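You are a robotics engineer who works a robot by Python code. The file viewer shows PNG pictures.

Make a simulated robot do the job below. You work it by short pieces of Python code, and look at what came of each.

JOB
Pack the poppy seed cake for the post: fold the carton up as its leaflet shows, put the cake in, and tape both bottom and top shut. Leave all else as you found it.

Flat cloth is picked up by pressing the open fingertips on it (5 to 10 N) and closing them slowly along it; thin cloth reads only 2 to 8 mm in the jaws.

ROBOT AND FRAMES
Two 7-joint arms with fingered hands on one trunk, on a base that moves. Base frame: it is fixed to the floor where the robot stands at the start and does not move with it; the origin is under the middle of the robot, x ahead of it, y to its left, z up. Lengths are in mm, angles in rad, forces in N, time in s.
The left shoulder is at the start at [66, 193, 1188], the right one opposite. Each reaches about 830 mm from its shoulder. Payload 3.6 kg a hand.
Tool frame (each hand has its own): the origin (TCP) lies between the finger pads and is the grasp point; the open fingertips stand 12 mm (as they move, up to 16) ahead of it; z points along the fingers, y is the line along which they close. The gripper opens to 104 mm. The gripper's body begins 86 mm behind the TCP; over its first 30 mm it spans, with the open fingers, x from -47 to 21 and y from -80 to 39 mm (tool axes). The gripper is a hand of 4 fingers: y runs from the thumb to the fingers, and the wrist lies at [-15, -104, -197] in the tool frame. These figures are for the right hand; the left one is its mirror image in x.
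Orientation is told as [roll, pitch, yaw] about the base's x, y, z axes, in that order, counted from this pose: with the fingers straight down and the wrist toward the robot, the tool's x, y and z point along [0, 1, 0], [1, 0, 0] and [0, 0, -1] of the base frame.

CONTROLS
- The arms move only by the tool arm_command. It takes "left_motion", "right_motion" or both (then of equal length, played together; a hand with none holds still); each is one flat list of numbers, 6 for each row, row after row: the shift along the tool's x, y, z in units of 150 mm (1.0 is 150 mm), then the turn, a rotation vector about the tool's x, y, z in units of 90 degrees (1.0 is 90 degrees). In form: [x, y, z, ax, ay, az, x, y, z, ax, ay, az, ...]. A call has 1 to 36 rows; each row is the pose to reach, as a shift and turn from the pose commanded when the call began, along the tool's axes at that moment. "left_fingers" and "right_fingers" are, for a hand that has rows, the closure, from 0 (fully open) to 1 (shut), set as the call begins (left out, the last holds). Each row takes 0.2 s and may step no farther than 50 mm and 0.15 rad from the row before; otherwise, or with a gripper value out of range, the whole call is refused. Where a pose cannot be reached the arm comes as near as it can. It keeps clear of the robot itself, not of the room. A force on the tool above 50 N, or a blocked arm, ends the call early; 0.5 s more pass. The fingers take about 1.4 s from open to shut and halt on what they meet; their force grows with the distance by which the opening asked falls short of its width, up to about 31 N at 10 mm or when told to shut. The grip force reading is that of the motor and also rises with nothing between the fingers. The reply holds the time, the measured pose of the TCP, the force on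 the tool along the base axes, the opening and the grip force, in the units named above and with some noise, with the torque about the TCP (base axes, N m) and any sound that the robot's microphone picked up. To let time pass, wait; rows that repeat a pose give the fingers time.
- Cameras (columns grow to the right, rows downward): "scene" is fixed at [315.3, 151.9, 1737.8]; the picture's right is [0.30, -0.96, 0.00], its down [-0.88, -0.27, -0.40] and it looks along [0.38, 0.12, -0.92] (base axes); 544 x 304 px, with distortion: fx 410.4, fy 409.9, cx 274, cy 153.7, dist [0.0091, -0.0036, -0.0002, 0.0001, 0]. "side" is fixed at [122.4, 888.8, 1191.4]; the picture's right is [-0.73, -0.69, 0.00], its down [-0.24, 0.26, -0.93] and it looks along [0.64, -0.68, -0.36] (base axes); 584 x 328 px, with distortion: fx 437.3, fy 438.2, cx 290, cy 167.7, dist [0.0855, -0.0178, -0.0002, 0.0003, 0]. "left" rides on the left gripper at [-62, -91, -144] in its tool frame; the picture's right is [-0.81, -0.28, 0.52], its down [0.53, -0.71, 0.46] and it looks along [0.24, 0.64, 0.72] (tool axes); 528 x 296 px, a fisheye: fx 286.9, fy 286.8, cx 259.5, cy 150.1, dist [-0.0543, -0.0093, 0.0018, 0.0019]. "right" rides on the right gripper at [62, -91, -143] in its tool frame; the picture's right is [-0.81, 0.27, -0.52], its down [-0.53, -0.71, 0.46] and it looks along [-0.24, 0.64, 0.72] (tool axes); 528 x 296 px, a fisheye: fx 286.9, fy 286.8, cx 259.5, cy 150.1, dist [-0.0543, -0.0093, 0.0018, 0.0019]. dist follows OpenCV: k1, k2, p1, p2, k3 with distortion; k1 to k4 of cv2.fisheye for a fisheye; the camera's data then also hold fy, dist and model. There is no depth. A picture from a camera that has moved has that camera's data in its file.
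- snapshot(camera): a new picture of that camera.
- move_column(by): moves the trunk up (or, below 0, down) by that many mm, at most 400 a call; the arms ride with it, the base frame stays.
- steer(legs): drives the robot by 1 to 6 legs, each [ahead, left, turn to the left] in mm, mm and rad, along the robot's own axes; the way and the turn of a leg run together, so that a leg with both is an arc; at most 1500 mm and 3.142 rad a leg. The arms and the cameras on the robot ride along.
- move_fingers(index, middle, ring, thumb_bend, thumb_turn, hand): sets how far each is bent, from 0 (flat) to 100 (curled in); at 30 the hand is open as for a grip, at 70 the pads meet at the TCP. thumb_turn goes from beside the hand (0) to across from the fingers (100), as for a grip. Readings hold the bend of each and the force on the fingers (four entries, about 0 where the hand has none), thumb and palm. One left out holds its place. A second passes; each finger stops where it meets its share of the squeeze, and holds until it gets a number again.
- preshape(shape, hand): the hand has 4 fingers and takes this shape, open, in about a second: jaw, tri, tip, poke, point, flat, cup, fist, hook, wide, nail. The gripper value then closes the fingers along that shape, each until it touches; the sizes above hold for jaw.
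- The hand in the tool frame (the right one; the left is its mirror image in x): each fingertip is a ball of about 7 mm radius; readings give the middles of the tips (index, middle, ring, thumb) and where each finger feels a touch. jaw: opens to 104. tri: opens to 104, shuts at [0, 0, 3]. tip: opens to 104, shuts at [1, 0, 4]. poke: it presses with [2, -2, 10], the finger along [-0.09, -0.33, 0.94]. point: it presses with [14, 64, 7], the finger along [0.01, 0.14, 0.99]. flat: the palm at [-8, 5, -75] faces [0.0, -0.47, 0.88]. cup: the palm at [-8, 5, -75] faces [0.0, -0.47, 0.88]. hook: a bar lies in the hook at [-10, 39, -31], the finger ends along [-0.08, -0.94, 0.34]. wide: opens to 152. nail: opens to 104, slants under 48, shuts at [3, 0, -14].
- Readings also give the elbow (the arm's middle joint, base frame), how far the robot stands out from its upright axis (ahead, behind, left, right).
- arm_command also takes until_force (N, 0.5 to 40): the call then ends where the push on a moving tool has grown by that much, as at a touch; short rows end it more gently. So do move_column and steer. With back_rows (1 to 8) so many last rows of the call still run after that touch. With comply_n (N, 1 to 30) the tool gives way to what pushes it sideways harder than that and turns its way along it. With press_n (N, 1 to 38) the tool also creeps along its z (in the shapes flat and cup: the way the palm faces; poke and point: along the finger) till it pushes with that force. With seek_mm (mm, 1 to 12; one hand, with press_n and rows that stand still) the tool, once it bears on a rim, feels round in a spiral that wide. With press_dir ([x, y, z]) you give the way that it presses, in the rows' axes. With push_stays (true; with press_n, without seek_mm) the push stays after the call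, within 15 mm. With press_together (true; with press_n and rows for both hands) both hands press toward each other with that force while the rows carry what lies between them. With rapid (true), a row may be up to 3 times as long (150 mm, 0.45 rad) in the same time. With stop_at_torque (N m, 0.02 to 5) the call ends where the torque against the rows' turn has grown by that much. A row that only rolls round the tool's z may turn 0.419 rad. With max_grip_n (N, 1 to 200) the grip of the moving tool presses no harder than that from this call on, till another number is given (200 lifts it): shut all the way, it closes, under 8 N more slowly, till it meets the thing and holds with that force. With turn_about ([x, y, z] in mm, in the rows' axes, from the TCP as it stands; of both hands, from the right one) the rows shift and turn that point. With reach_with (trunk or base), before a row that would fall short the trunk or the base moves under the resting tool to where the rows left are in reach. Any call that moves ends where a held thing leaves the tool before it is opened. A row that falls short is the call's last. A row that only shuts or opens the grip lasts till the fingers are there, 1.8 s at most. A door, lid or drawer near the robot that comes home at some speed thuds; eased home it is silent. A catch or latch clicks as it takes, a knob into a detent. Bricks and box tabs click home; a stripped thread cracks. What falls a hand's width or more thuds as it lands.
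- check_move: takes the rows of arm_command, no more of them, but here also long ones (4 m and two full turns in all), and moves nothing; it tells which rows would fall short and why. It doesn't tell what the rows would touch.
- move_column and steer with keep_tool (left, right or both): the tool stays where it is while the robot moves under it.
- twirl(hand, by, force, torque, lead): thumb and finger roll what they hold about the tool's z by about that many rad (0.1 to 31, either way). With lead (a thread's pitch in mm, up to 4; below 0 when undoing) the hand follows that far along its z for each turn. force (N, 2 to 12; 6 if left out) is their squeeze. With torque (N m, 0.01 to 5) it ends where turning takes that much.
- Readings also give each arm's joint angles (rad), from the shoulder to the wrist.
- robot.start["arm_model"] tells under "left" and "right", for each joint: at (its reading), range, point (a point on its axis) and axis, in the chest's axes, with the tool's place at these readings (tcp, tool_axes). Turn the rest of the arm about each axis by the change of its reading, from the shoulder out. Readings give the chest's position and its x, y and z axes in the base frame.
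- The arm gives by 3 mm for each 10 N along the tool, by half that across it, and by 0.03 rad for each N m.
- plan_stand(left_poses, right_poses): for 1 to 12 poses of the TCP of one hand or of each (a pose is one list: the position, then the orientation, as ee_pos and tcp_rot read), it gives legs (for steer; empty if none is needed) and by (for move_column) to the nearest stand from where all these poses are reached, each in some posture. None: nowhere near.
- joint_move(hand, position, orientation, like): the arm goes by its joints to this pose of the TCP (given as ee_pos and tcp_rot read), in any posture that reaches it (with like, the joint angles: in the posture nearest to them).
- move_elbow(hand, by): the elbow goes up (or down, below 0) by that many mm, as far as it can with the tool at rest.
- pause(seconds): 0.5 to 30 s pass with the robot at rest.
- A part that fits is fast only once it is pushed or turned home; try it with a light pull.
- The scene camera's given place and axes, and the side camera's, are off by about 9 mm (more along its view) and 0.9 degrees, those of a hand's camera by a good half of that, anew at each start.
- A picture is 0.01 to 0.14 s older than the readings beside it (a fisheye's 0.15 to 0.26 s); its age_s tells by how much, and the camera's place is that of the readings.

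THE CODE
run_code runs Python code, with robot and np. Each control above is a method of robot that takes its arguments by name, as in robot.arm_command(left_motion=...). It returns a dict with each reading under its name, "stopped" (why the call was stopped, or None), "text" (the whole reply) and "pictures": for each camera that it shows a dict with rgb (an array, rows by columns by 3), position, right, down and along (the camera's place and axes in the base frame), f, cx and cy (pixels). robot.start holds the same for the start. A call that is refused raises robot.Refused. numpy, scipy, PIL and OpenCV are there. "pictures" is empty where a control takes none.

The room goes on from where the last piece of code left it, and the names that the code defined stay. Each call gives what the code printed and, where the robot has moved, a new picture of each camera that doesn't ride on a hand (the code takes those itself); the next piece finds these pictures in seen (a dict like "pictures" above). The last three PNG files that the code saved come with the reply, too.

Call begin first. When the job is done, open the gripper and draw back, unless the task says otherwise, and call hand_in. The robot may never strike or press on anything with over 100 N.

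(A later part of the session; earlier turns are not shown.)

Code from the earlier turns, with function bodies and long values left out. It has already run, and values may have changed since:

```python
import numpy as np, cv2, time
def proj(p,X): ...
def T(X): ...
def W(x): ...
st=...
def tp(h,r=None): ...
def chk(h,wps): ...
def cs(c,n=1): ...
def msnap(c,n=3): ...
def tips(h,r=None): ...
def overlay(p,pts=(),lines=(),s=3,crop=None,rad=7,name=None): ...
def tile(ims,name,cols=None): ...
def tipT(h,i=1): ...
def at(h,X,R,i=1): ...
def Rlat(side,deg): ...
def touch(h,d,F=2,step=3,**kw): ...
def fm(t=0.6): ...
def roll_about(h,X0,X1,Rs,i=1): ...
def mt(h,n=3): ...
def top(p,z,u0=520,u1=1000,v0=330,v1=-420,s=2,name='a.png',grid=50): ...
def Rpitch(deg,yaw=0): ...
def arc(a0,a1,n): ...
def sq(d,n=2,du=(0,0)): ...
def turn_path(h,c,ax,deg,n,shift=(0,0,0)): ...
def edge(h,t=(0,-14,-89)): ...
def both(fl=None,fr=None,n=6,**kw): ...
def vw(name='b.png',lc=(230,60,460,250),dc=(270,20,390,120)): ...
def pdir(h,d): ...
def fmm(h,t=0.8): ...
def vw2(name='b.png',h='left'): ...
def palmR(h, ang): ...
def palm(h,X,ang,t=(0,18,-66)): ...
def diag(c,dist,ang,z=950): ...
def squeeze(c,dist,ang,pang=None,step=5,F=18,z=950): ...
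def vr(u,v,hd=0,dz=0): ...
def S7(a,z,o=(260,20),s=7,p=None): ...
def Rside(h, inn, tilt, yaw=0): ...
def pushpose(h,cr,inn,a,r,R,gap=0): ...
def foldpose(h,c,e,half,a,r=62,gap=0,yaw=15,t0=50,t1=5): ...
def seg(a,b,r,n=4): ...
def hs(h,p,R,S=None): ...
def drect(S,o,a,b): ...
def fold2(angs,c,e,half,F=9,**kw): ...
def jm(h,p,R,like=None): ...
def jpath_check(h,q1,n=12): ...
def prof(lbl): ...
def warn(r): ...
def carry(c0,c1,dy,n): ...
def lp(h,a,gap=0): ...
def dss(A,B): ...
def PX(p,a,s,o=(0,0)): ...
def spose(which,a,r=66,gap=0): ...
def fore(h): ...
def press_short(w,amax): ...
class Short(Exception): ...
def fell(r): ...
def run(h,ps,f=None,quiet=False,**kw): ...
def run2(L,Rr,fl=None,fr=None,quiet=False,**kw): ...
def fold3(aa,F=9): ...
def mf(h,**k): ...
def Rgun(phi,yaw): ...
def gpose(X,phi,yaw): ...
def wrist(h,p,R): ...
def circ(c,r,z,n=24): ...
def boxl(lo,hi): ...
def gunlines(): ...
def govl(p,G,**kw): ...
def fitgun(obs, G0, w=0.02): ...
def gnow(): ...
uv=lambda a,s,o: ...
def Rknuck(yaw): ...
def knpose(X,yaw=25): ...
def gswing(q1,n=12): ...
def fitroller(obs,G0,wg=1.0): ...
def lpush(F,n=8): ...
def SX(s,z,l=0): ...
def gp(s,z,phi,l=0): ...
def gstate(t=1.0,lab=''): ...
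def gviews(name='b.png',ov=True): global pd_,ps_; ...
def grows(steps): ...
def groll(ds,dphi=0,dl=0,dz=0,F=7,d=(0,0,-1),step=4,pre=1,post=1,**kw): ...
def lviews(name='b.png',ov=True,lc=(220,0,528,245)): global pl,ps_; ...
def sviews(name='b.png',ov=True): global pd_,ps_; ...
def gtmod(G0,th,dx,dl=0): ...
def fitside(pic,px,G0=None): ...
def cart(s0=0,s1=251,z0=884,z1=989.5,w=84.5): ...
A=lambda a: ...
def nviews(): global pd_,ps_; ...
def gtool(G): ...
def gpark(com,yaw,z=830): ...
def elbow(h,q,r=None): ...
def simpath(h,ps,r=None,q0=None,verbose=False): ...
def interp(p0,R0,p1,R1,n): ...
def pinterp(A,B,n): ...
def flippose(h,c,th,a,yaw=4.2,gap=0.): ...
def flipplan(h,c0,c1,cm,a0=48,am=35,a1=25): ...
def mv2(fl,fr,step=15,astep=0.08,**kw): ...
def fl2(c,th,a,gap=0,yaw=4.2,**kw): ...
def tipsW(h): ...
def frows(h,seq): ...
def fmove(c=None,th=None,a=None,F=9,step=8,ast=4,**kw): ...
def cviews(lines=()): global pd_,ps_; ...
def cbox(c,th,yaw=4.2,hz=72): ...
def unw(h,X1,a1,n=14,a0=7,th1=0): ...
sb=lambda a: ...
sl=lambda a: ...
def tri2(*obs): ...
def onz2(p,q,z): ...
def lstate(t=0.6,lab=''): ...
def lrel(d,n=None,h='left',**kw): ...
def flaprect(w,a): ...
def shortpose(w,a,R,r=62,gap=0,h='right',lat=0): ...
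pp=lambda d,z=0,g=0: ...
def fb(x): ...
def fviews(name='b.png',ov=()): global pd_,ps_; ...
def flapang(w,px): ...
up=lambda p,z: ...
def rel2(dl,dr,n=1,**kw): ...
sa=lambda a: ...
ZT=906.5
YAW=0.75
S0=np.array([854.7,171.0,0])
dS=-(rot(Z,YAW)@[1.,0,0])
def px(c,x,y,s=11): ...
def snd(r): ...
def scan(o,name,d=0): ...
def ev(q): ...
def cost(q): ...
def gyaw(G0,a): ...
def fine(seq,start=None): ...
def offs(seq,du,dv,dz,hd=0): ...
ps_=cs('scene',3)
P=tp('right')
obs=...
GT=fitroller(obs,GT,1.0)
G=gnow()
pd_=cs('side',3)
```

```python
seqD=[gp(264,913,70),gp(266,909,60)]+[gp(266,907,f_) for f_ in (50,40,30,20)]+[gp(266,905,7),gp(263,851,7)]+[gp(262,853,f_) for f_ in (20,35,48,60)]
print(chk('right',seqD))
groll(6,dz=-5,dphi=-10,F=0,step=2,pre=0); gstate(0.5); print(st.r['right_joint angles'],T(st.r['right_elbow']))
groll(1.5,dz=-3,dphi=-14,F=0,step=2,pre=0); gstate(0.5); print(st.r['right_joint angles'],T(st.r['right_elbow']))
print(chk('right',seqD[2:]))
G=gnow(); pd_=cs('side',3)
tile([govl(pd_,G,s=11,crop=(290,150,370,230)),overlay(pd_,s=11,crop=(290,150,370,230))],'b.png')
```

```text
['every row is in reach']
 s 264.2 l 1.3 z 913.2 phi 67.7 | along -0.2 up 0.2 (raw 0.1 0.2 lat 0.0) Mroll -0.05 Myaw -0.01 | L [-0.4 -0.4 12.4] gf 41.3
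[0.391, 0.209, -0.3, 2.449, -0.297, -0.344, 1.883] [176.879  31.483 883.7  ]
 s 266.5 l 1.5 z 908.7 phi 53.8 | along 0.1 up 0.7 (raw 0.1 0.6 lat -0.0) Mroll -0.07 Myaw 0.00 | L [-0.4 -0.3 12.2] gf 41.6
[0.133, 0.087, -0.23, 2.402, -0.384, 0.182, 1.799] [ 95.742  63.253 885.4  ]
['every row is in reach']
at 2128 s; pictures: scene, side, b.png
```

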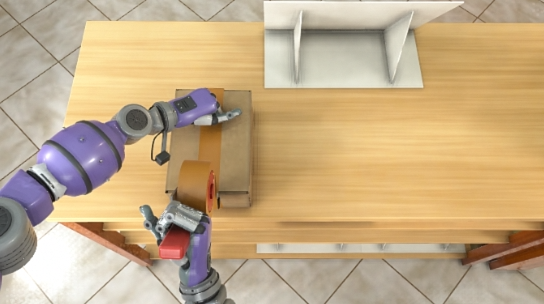

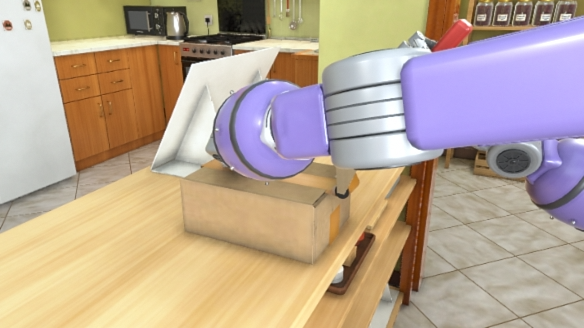

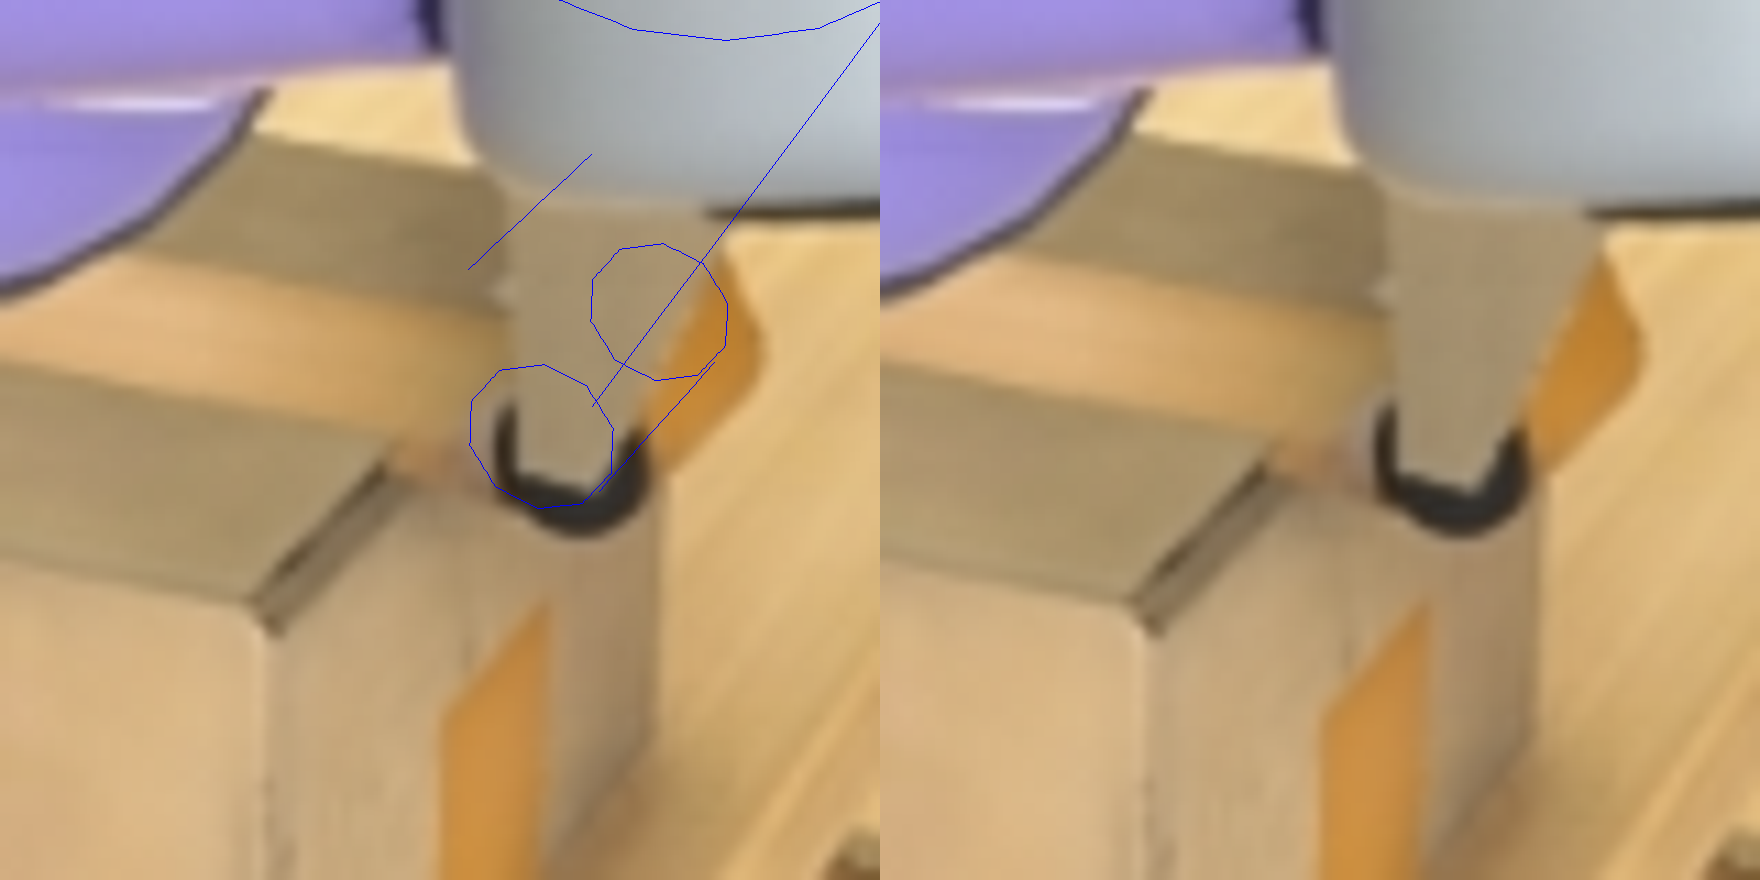

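```python
GT0={k:v.copy() for k,v in GT.items()}
GT=fitside(pd_,px((290,150),571,461,11))
groll(-3,dz=3,dphi=-16,dl=-1,F=0,step=2,pre=0); gstate(0.5); print(st.r['right_joint angles'],T(st.r['right_elbow']))
G=gnow(); pd_=cs('side',3); i1=govl(pd_,G,s=11,crop=(300,150,380,230))
groll(-1,dz=3,dphi=-16,F=0,step=2,pre=0); gstate(0.5); print(st.r['right_joint angles'],T(st.r['right_elbow']))
G=gnow(); pd_=cs('side',3)
tile([i1,govl(pd_,G,s=11,crop=(300,150,380,230))],'b.png')
```

```text
swing 1.4 deg slip -0.3 | s 271.3 l 1.6 z 905.9 phi 55.3
 s 266.4 l -0.5 z 909.8 phi 39.1 | along 0.0 up 0.1 (raw 0.2 -0.0 lat -0.2) Mroll -0.03 Myaw 0.03 | L [-1.  -0.8 12.1] gf 41.3
[0.014, 0.054, -0.195, 2.239, -0.265, 0.726, 1.587] [ 64.198  72.268 897.4  ]
 s 266.6 l -0.3 z 910.9 phi 23.1 | along 0.0 up 0.3 (raw 0.1 0.2 lat 0.3) Mroll 0.02 Myaw 0.01 | L [-1.  -1.1 12.2] gf 41.8
[0.068, 0.216, -0.316, 2.005, -0.063, 1.189, 1.267] [ 78.397  25.072 895.9  ]
at 2135 s; pictures: scene, side, b.png
```

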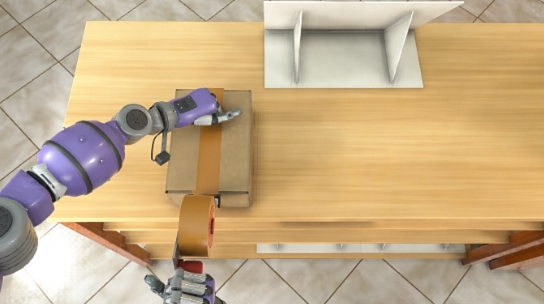

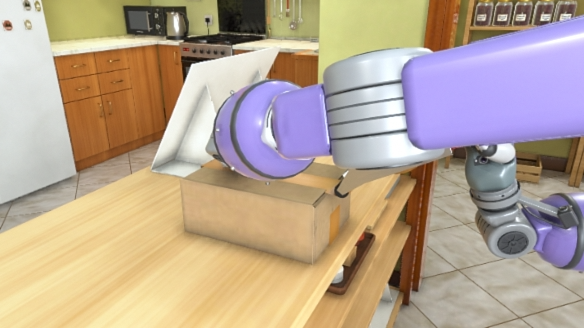

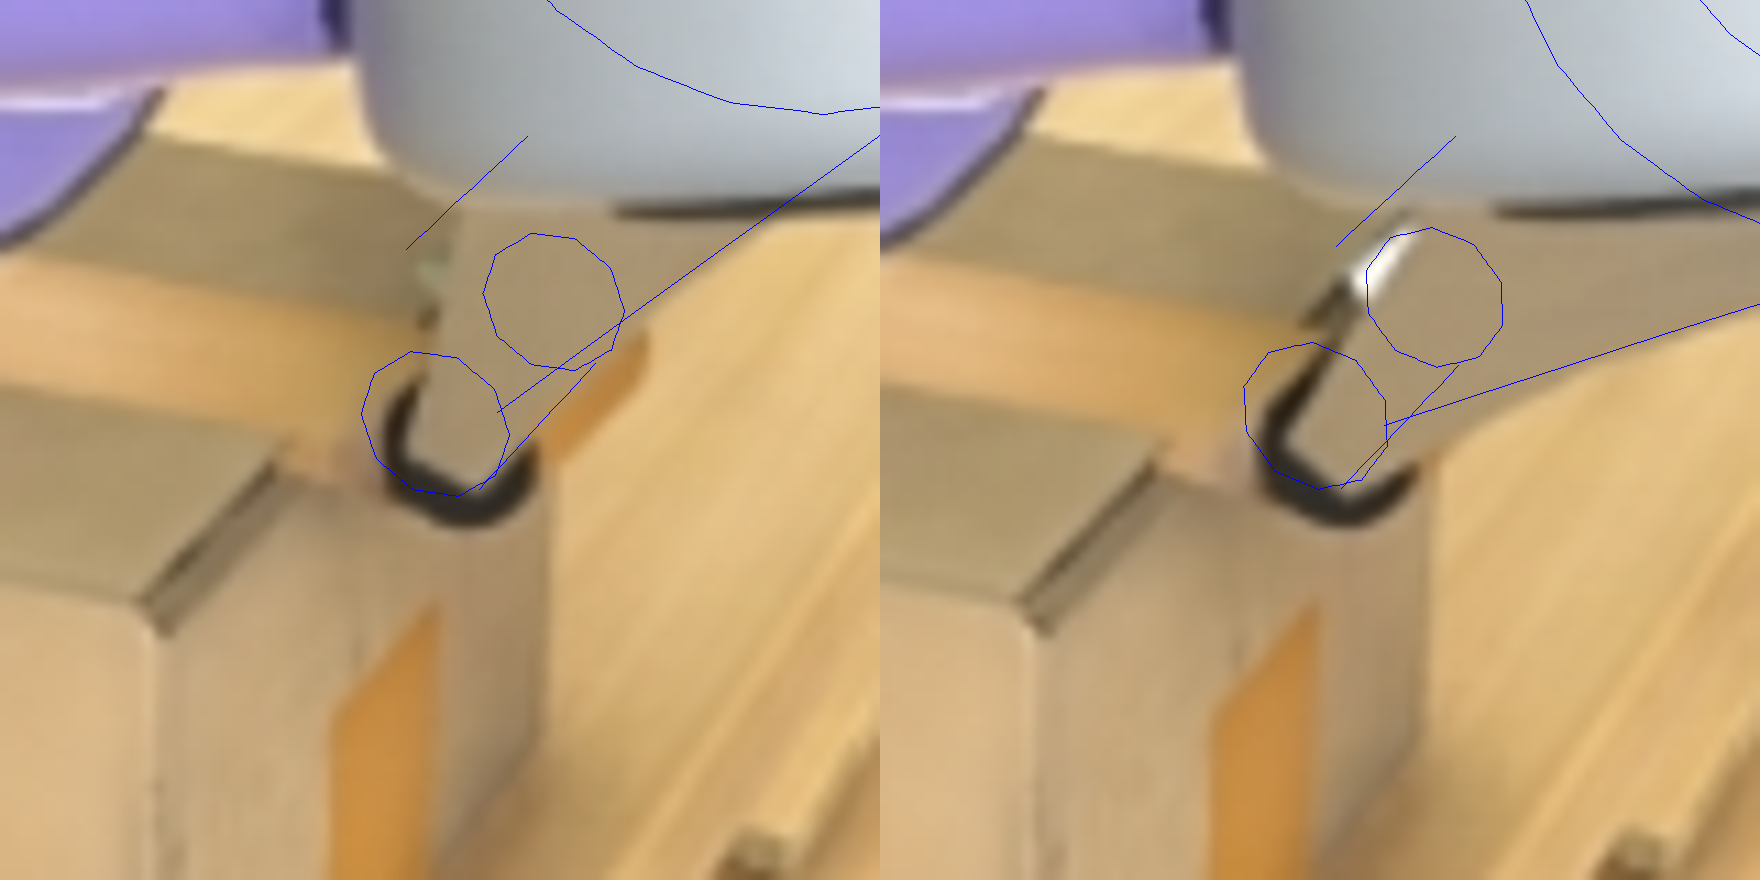

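```python
GT0={k:v.copy() for k,v in GT.items()}
GT=fitside(pd_,px((300,150),1338-880,450,11))
groll(-2,dz=-2,dphi=-18,F=0,step=2,pre=0); gstate(0.5); print(st.r['right_joint angles'],T(st.r['right_elbow']))
G=gnow(); pd_=cs('side',3); ps_=cs('scene',3)
tile([govl(ps_,G,s=11,crop=(170,180,250,260)),govl(pd_,G,s=11,crop=(300,150,380,230))],'b.png')
tile([overlay(ps_,s=11,crop=(170,180,250,260)),overlay(pd_,s=11,crop=(300,150,380,230))],'a.png')
```

```text
swing 1.5 deg slip 0.8 | s 270.3 l -0.1 z 906.3 phi 24.6
 s 268.1 l 0.2 z 907.6 phi 6.6 | along 0.1 up 0.1 (raw 0.1 -0.1 lat 0.1) Mroll 0.00 Myaw 0.01 | L [-0.8 -0.7 12.5] gf 41.8
[0.211, 0.236, -0.393, 1.665, -0.112, 1.682, 1.122] [123.695  20.599 887.5  ]
at 2138 s; pictures: scene, side, b.png, a.png
```

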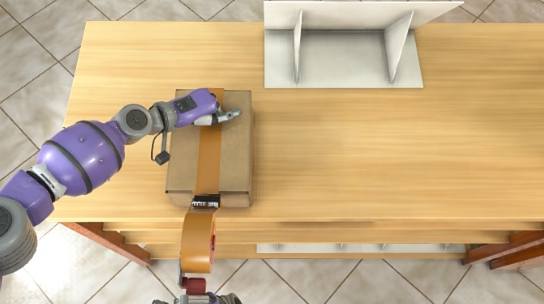

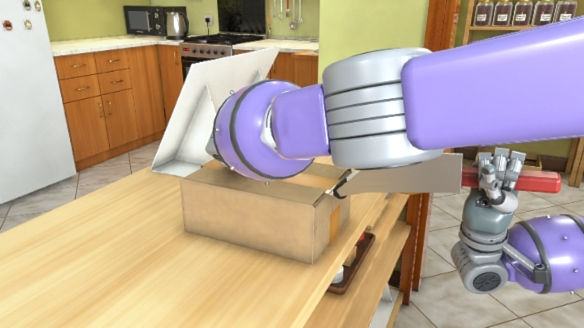

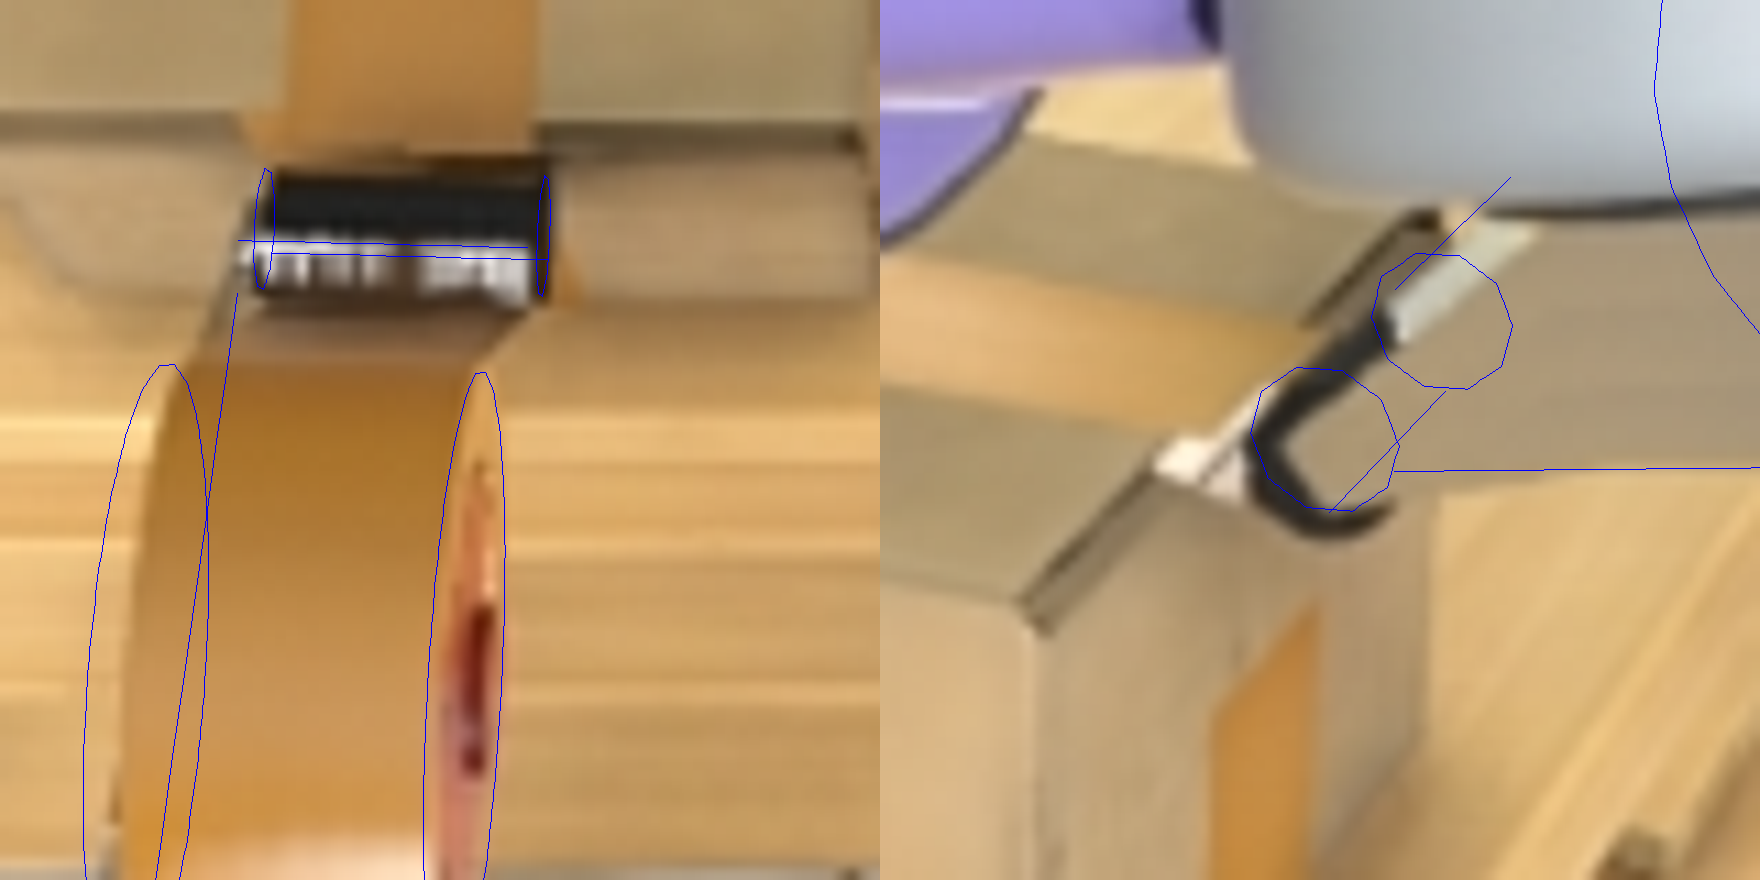

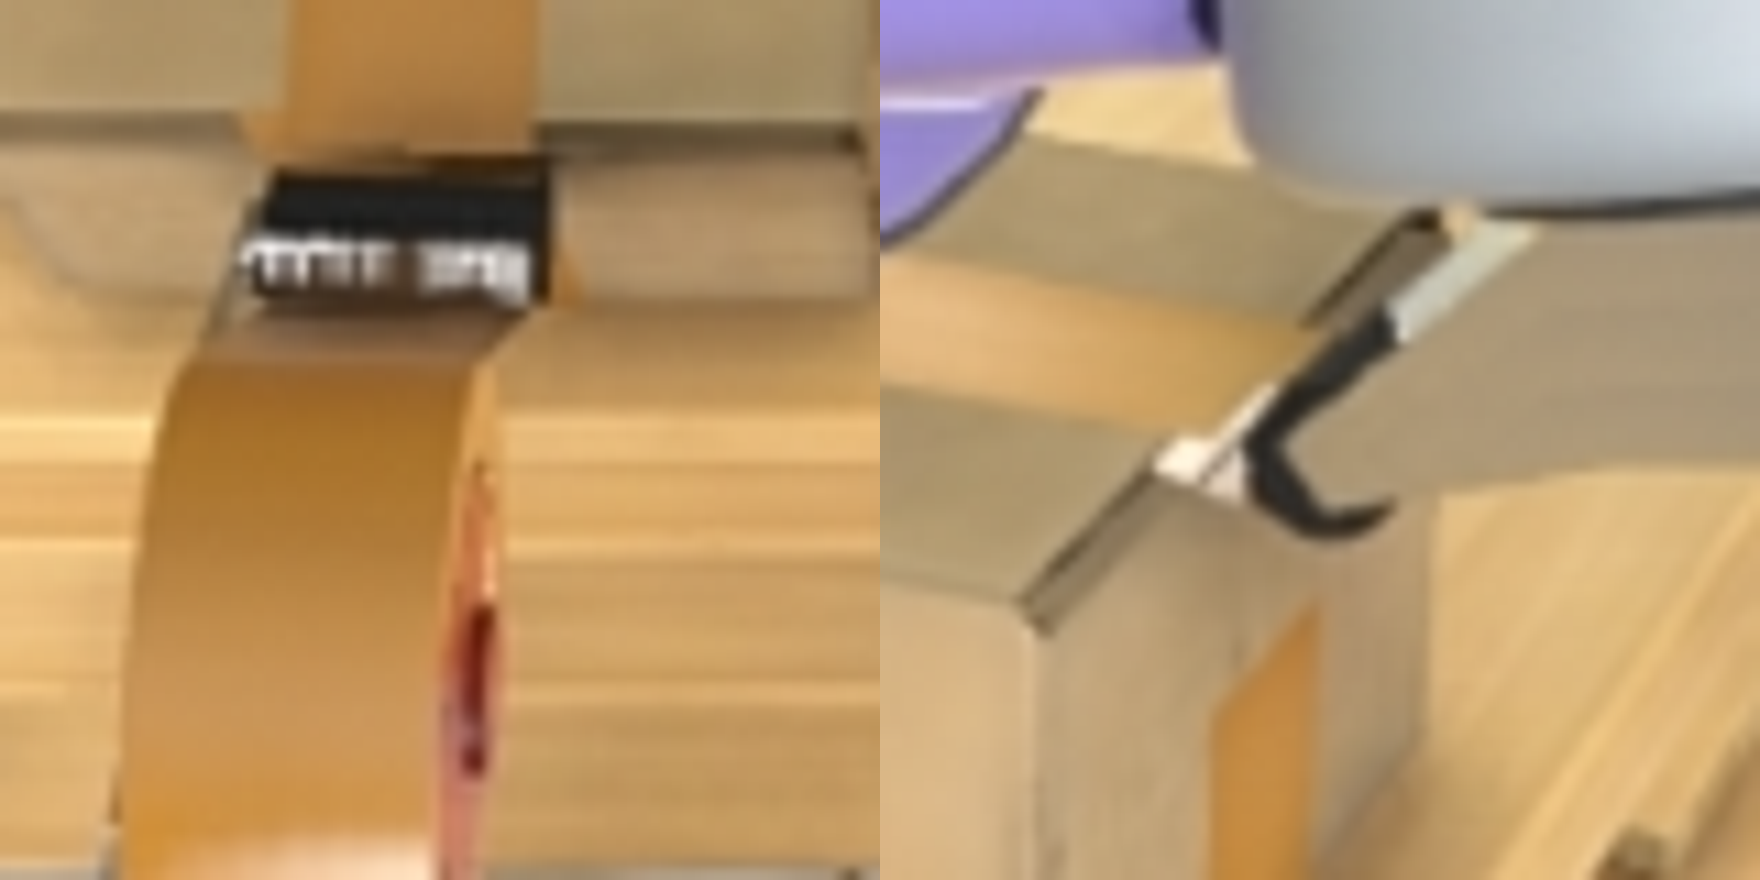

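```python
GT0={k:v.copy() for k,v in GT.items()}
GT=fitside(pd_,px((300,150),441,464,11))
groll(0,dz=-9,dl=-0.5,F=0,step=2,pre=0); gstate(0.5)
for k in range(10):
    groll(-1.2,F=0,step=2.5,pre=0); f=gstate(0.6)
    if f[0]>4.3: break
G=gnow(); pd_=cs('side',3); ps_=cs('scene',3)
tile([govl(ps_,G,s=11,crop=(170,180,250,260)),govl(pd_,G,s=11,crop=(300,165,380,245))],'b.png')
```

```text
swing 1.0 deg slip -1.3 | s 267.8 l 0.2 z 903.6 phi 7.6
 s 266.6 l -2.1 z 892.3 phi 7.6 | along 0.1 up 0.2 (raw 0.0 0.3 lat 0.2) Mroll -0.04 Myaw 0.01 | L [-0.7 -0.8 11.7] gf 41.6
 s 266.3 l -2.3 z 892.7 phi 7.6 | along -0.2 up -0.0 (raw -0.1 -0.1 lat -0.4) Mroll -0.01 Myaw -0.02 | L [-0.8 -0.4 12.3] gf 41.6
 s 264.1 l -1.4 z 893.6 phi 7.6 | along 0.1 up 0.2 (raw 0.1 0.2 lat -0.1) Mroll 0.02 Myaw 0.03 | L [-0.7 -0.2 12.1] gf 41.6
 s 263.4 l -1.1 z 894.4 phi 7.6 | along 0.0 up 0.2 (raw -0.0 0.4 lat 0.1) Mroll 0.01 Myaw -0.02 | L [-0.1 -0.7 12.4] gf 41.3
 s 263.6 l -0.3 z 892.6 phi 7.8 | along 0.7 up 0.1 (raw 0.8 -0.2 lat 0.1) Mroll -0.04 Myaw 0.05 | L [-0.3 -0.4 12.4] gf 42.0
 s 262.5 l -1.4 z 892.1 phi 7.8 | along 1.8 up 0.1 (raw 1.7 0.4 lat 0.1) Mroll -0.03 Myaw 0.08 | L [-0.4 -0.5 12.1] gf 42.5
 s 261.2 l -0.7 z 891.9 phi 7.8 | along 2.9 up 0.3 (raw 3.0 0.2 lat 0.2) Mroll -0.01 Myaw 0.07 | L [ 0.1 -0.3 12.1] gf 42.4
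 s 260.4 l -1.2 z 890.9 phi 8.0 | along 3.9 up 0.5 (raw 3.8 0.6 lat 0.2) Mroll -0.04 Myaw 0.12 | L [-0.3 -0.6 11.9] gf 42.9
  !! heard: rip
 s 260.1 l -0.8 z 891.2 phi 8.0 | along 4.0 up 0.5 (raw 3.9 0.6 lat 0.1) Mroll -0.05 Myaw 0.08 | L [ 0.1 -0.5 11.4] gf 43.7
 s 258.9 l -2.2 z 891.3 phi 8.3 | along 4.8 up 0.6 (raw 4.8 0.5 lat 0.3) Mroll -0.06 Myaw 0.09 | L [ 0.4 -0.8 11. ] gf 43.8
at 2151 s; pictures: scene, side, b.png
```

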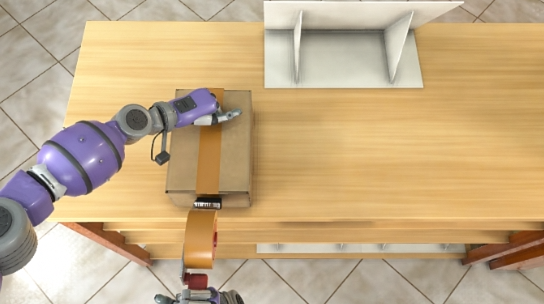

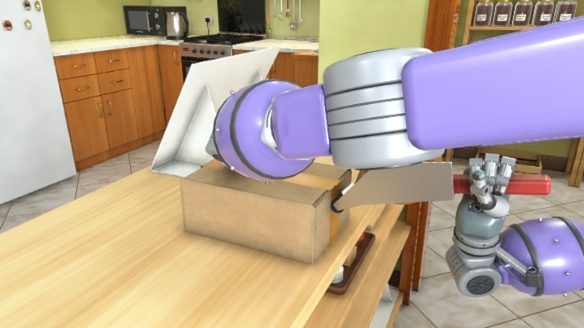

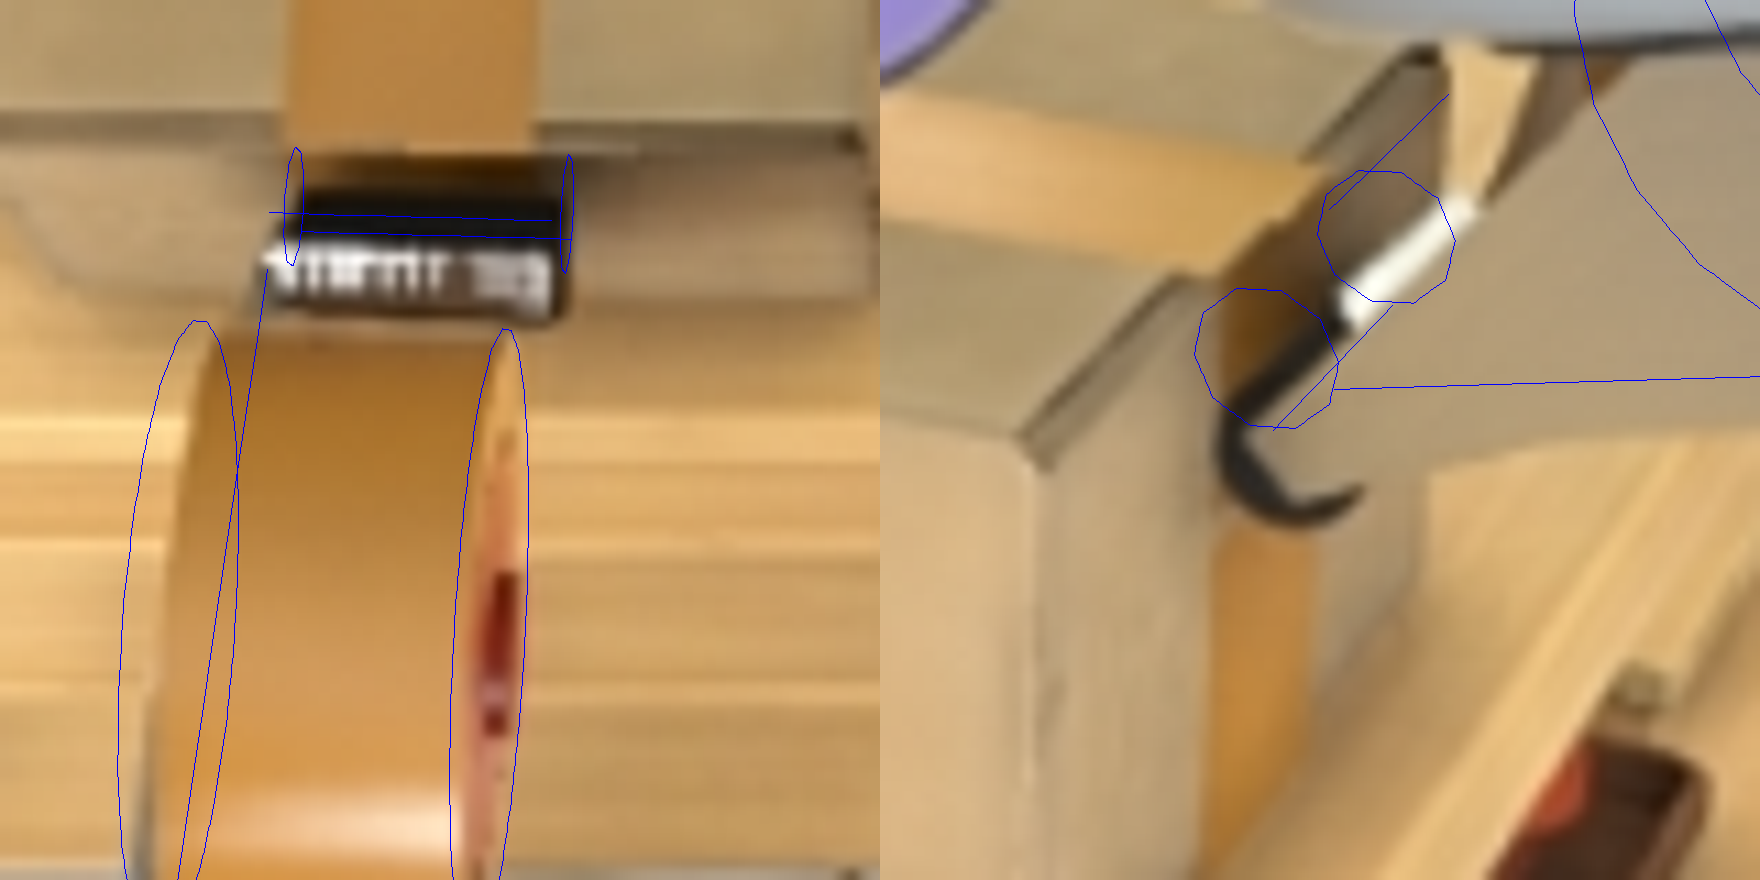

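```python
groll(0,dz=-20,dl=1,F=5.2,d=-dS,step=2.5,pre=2); gstate(0.6)
groll(0,dz=-20,F=5.2,d=-dS,step=2.5,post=2); gstate(0.6)
print(st.r['right_joint angles'])
G=gnow(); pd_=cs('side',3); ps_=cs('scene',3)
tile([govl(ps_,G,s=11,crop=(170,180,250,260)),govl(pd_,G,s=11,crop=(295,180,375,260))],'b.png')
```

```text
!! heard: rip
 s 258.4 l -1.3 z 871.9 phi 8.3 | along 4.5 up 0.1 (raw 4.3 0.4 lat 0.1) Mroll -0.04 Myaw 0.10 | L [-0.  -0.6 12. ] gf 45.2
  !! heard: snap, rip
 s 256.7 l -1.6 z 850.3 phi 8.3 | along 5.1 up 0.4 (raw 4.9 1.0 lat 0.5) Mroll -0.01 Myaw 0.09 | L [ 0.6 -0.5 11.6] gf 45.1
[0.297, 0.197, -0.412, 1.403, -0.115, 1.836, 1.101]
at 2157 s; pictures: scene, side, b.png
```

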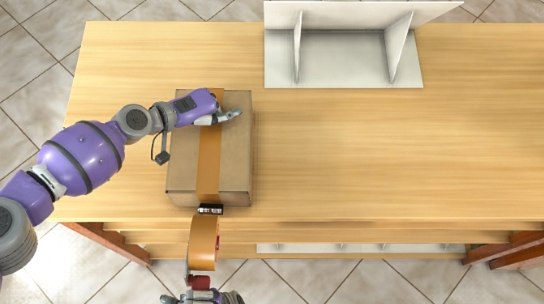

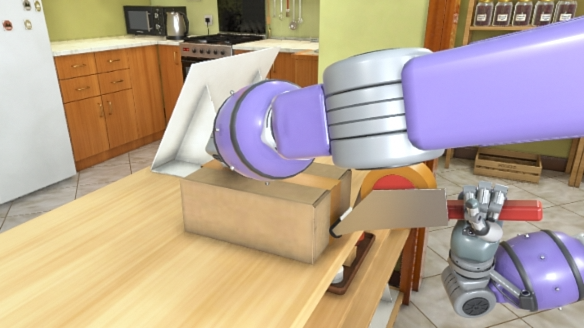

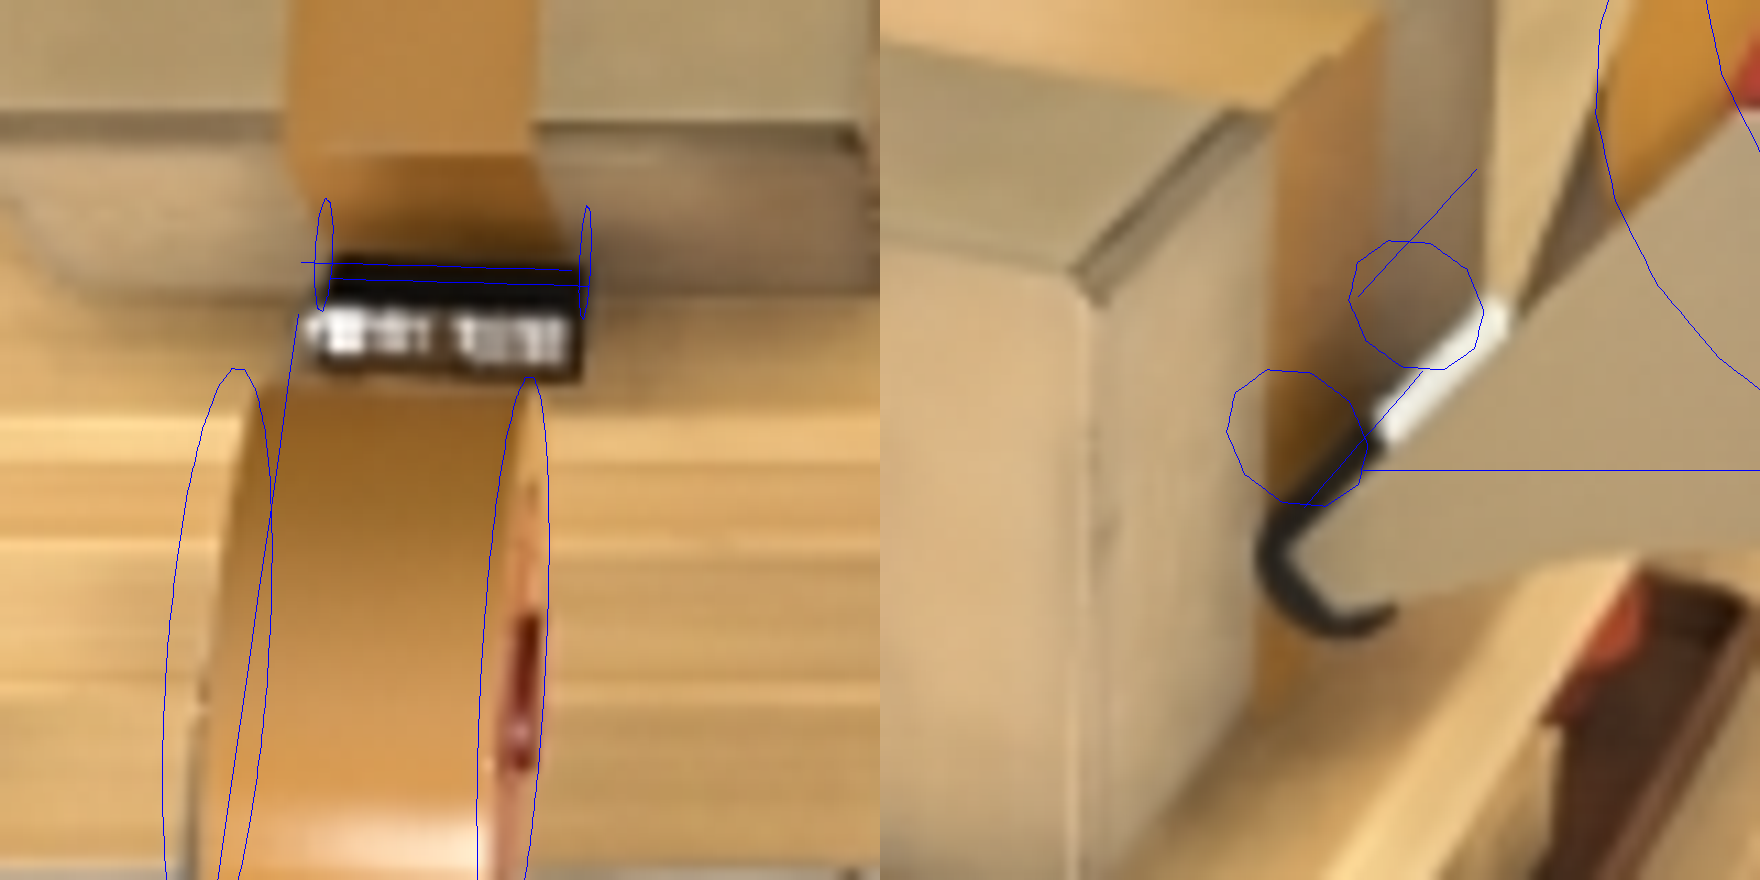

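```python
for k in range(8):
    groll(1.5,F=0,pre=0); f=gstate(0.5)
    if f[0]<0.5: break
G=gnow(); pd_=cs('side',3); ps_=cs('scene',3)
tile([govl(ps_,G,s=11,crop=(170,180,250,260)),govl(pd_,G,s=11,crop=(295,180,375,260))],'b.png')
```

```text
s 256.8 l 0.3 z 852.7 phi 7.9 | along 2.8 up -0.1 (raw 2.7 -0.0 lat 0.1) Mroll -0.01 Myaw 0.12 | L [ 0.5 -0.6 12.1] gf 44.5
 s 256.8 l -0.7 z 853.8 phi 7.7 | along 1.1 up -0.0 (raw 1.2 -0.2 lat 0.3) Mroll -0.02 Myaw -0.01 | L [-0.3  0.3 12.3] gf 45.0
 s 259.0 l -0.2 z 854.1 phi 7.6 | along 0.3 up 0.1 (raw 0.2 0.1 lat -0.0) Mroll -0.04 Myaw 0.00 | L [ 0.2 -0.3 12.3] gf 44.5
at 2160 s; pictures: scene, side, b.png
```

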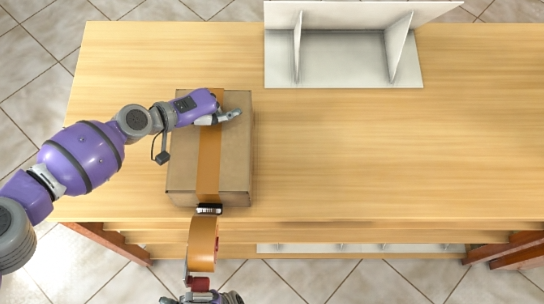

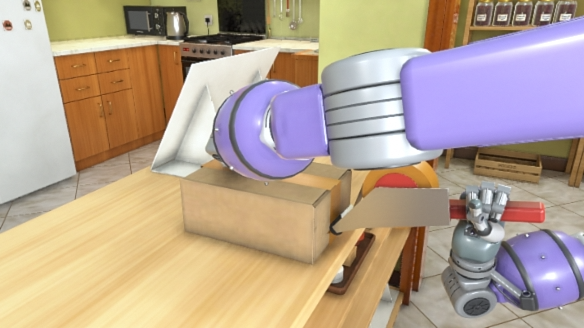

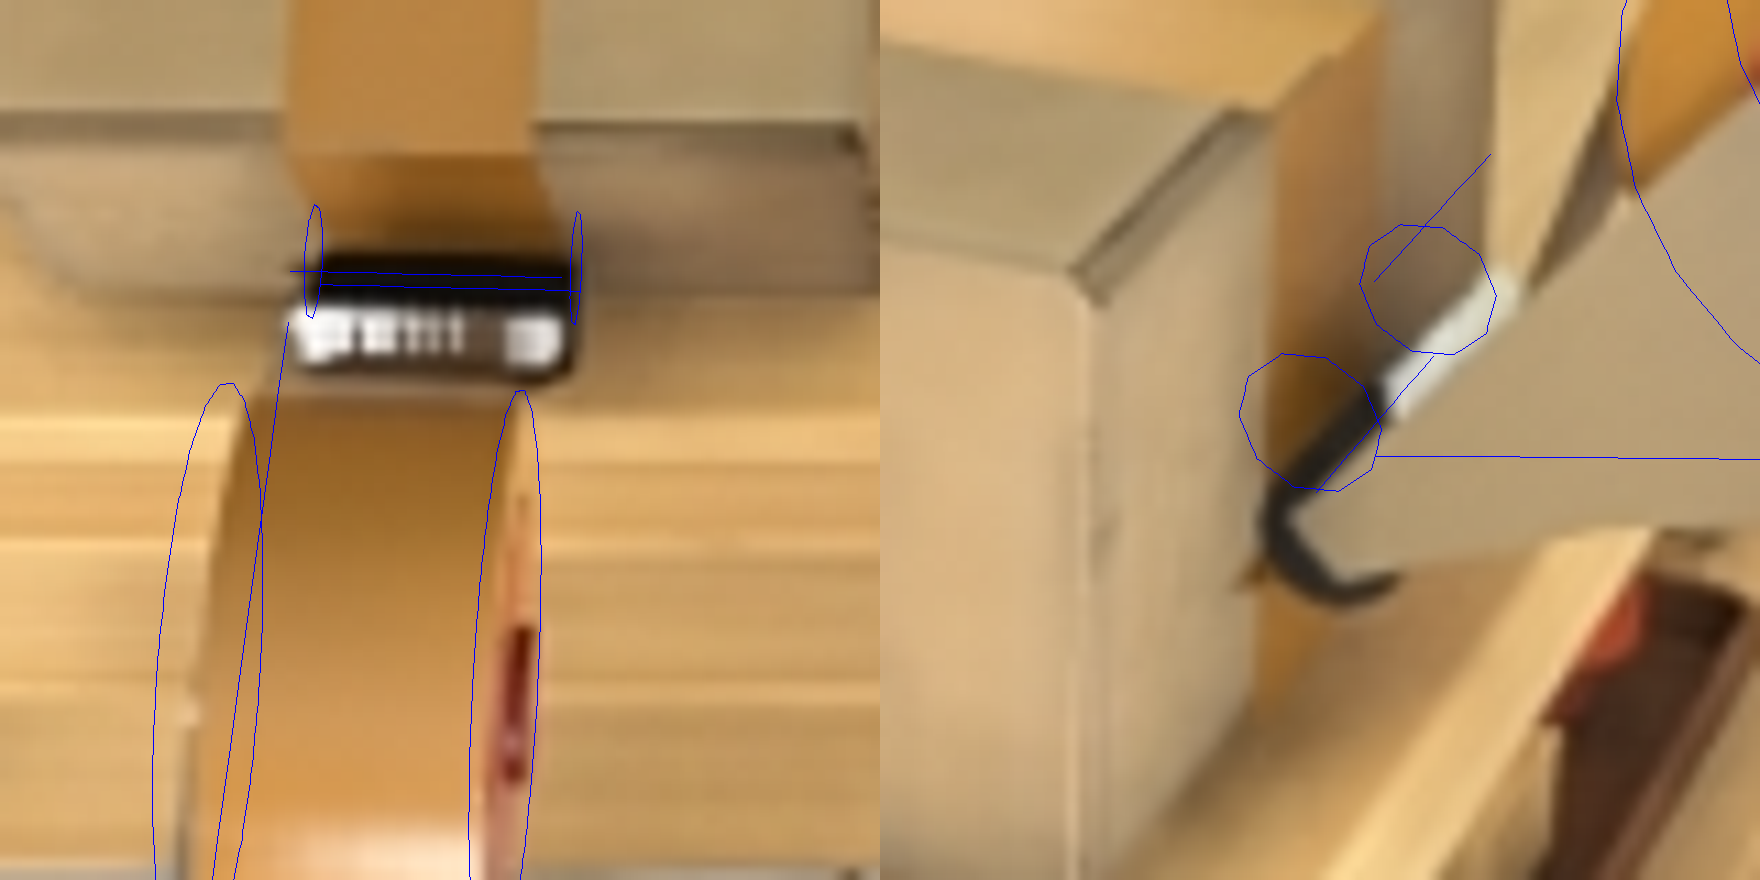

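```python
GT0={k:v.copy() for k,v in GT.items()}
GT=fitside(pd_,px((295,180),455,535,11))
X=gnow()[0]; s0=(X-S0)@dS; z0=X[2]
print(chk('right',[gp(s0+2,z0,f_) for f_ in (20,30,40,50,60)]))
groll(2,F=0,pre=0); gstate(0.5)
groll(0,dphi=16,F=0,pre=0); gstate(0.5)
groll(0,dphi=16,F=0,pre=0); gstate(0.5); print(st.r['right_joint angles'])
G=gnow(); pd_=cs('side',3); ps_=cs('scene',3)
tile([govl(pd_,G,s=11,crop=(295,180,375,260)),overlay(pd_,s=11,crop=(295,180,375,260))],'b.png')
```

```text
swing 4.7 deg slip -0.7 | s 263.7 l 0.1 z 836.3 phi 12.3
['every row is in reach']
 s 264.6 l 0.4 z 836.7 phi 12.3 | along -0.1 up 0.1 (raw -0.0 -0.0 lat 0.3) Mroll 0.01 Myaw -0.02 | L [-0.  -0.  12.5] gf 44.4
 s 264.9 l 0.1 z 837.0 phi 28.2 | along -0.2 up 0.0 (raw -0.2 0.0 lat 0.4) Mroll 0.00 Myaw 0.02 | L [ 0.1 -0.3 12.5] gf 44.0
 s 264.8 l -0.5 z 836.5 phi 44.1 | along -0.2 up -0.0 (raw -0.2 -0.1 lat -0.2) Mroll -0.01 Myaw -0.01 | L [ 0.1 -0.2 12.3] gf 43.9
[0.148, 0.284, -0.375, 1.988, 0.124, 0.935, 1.203]
at 2167 s; pictures: scene, side, b.png
```

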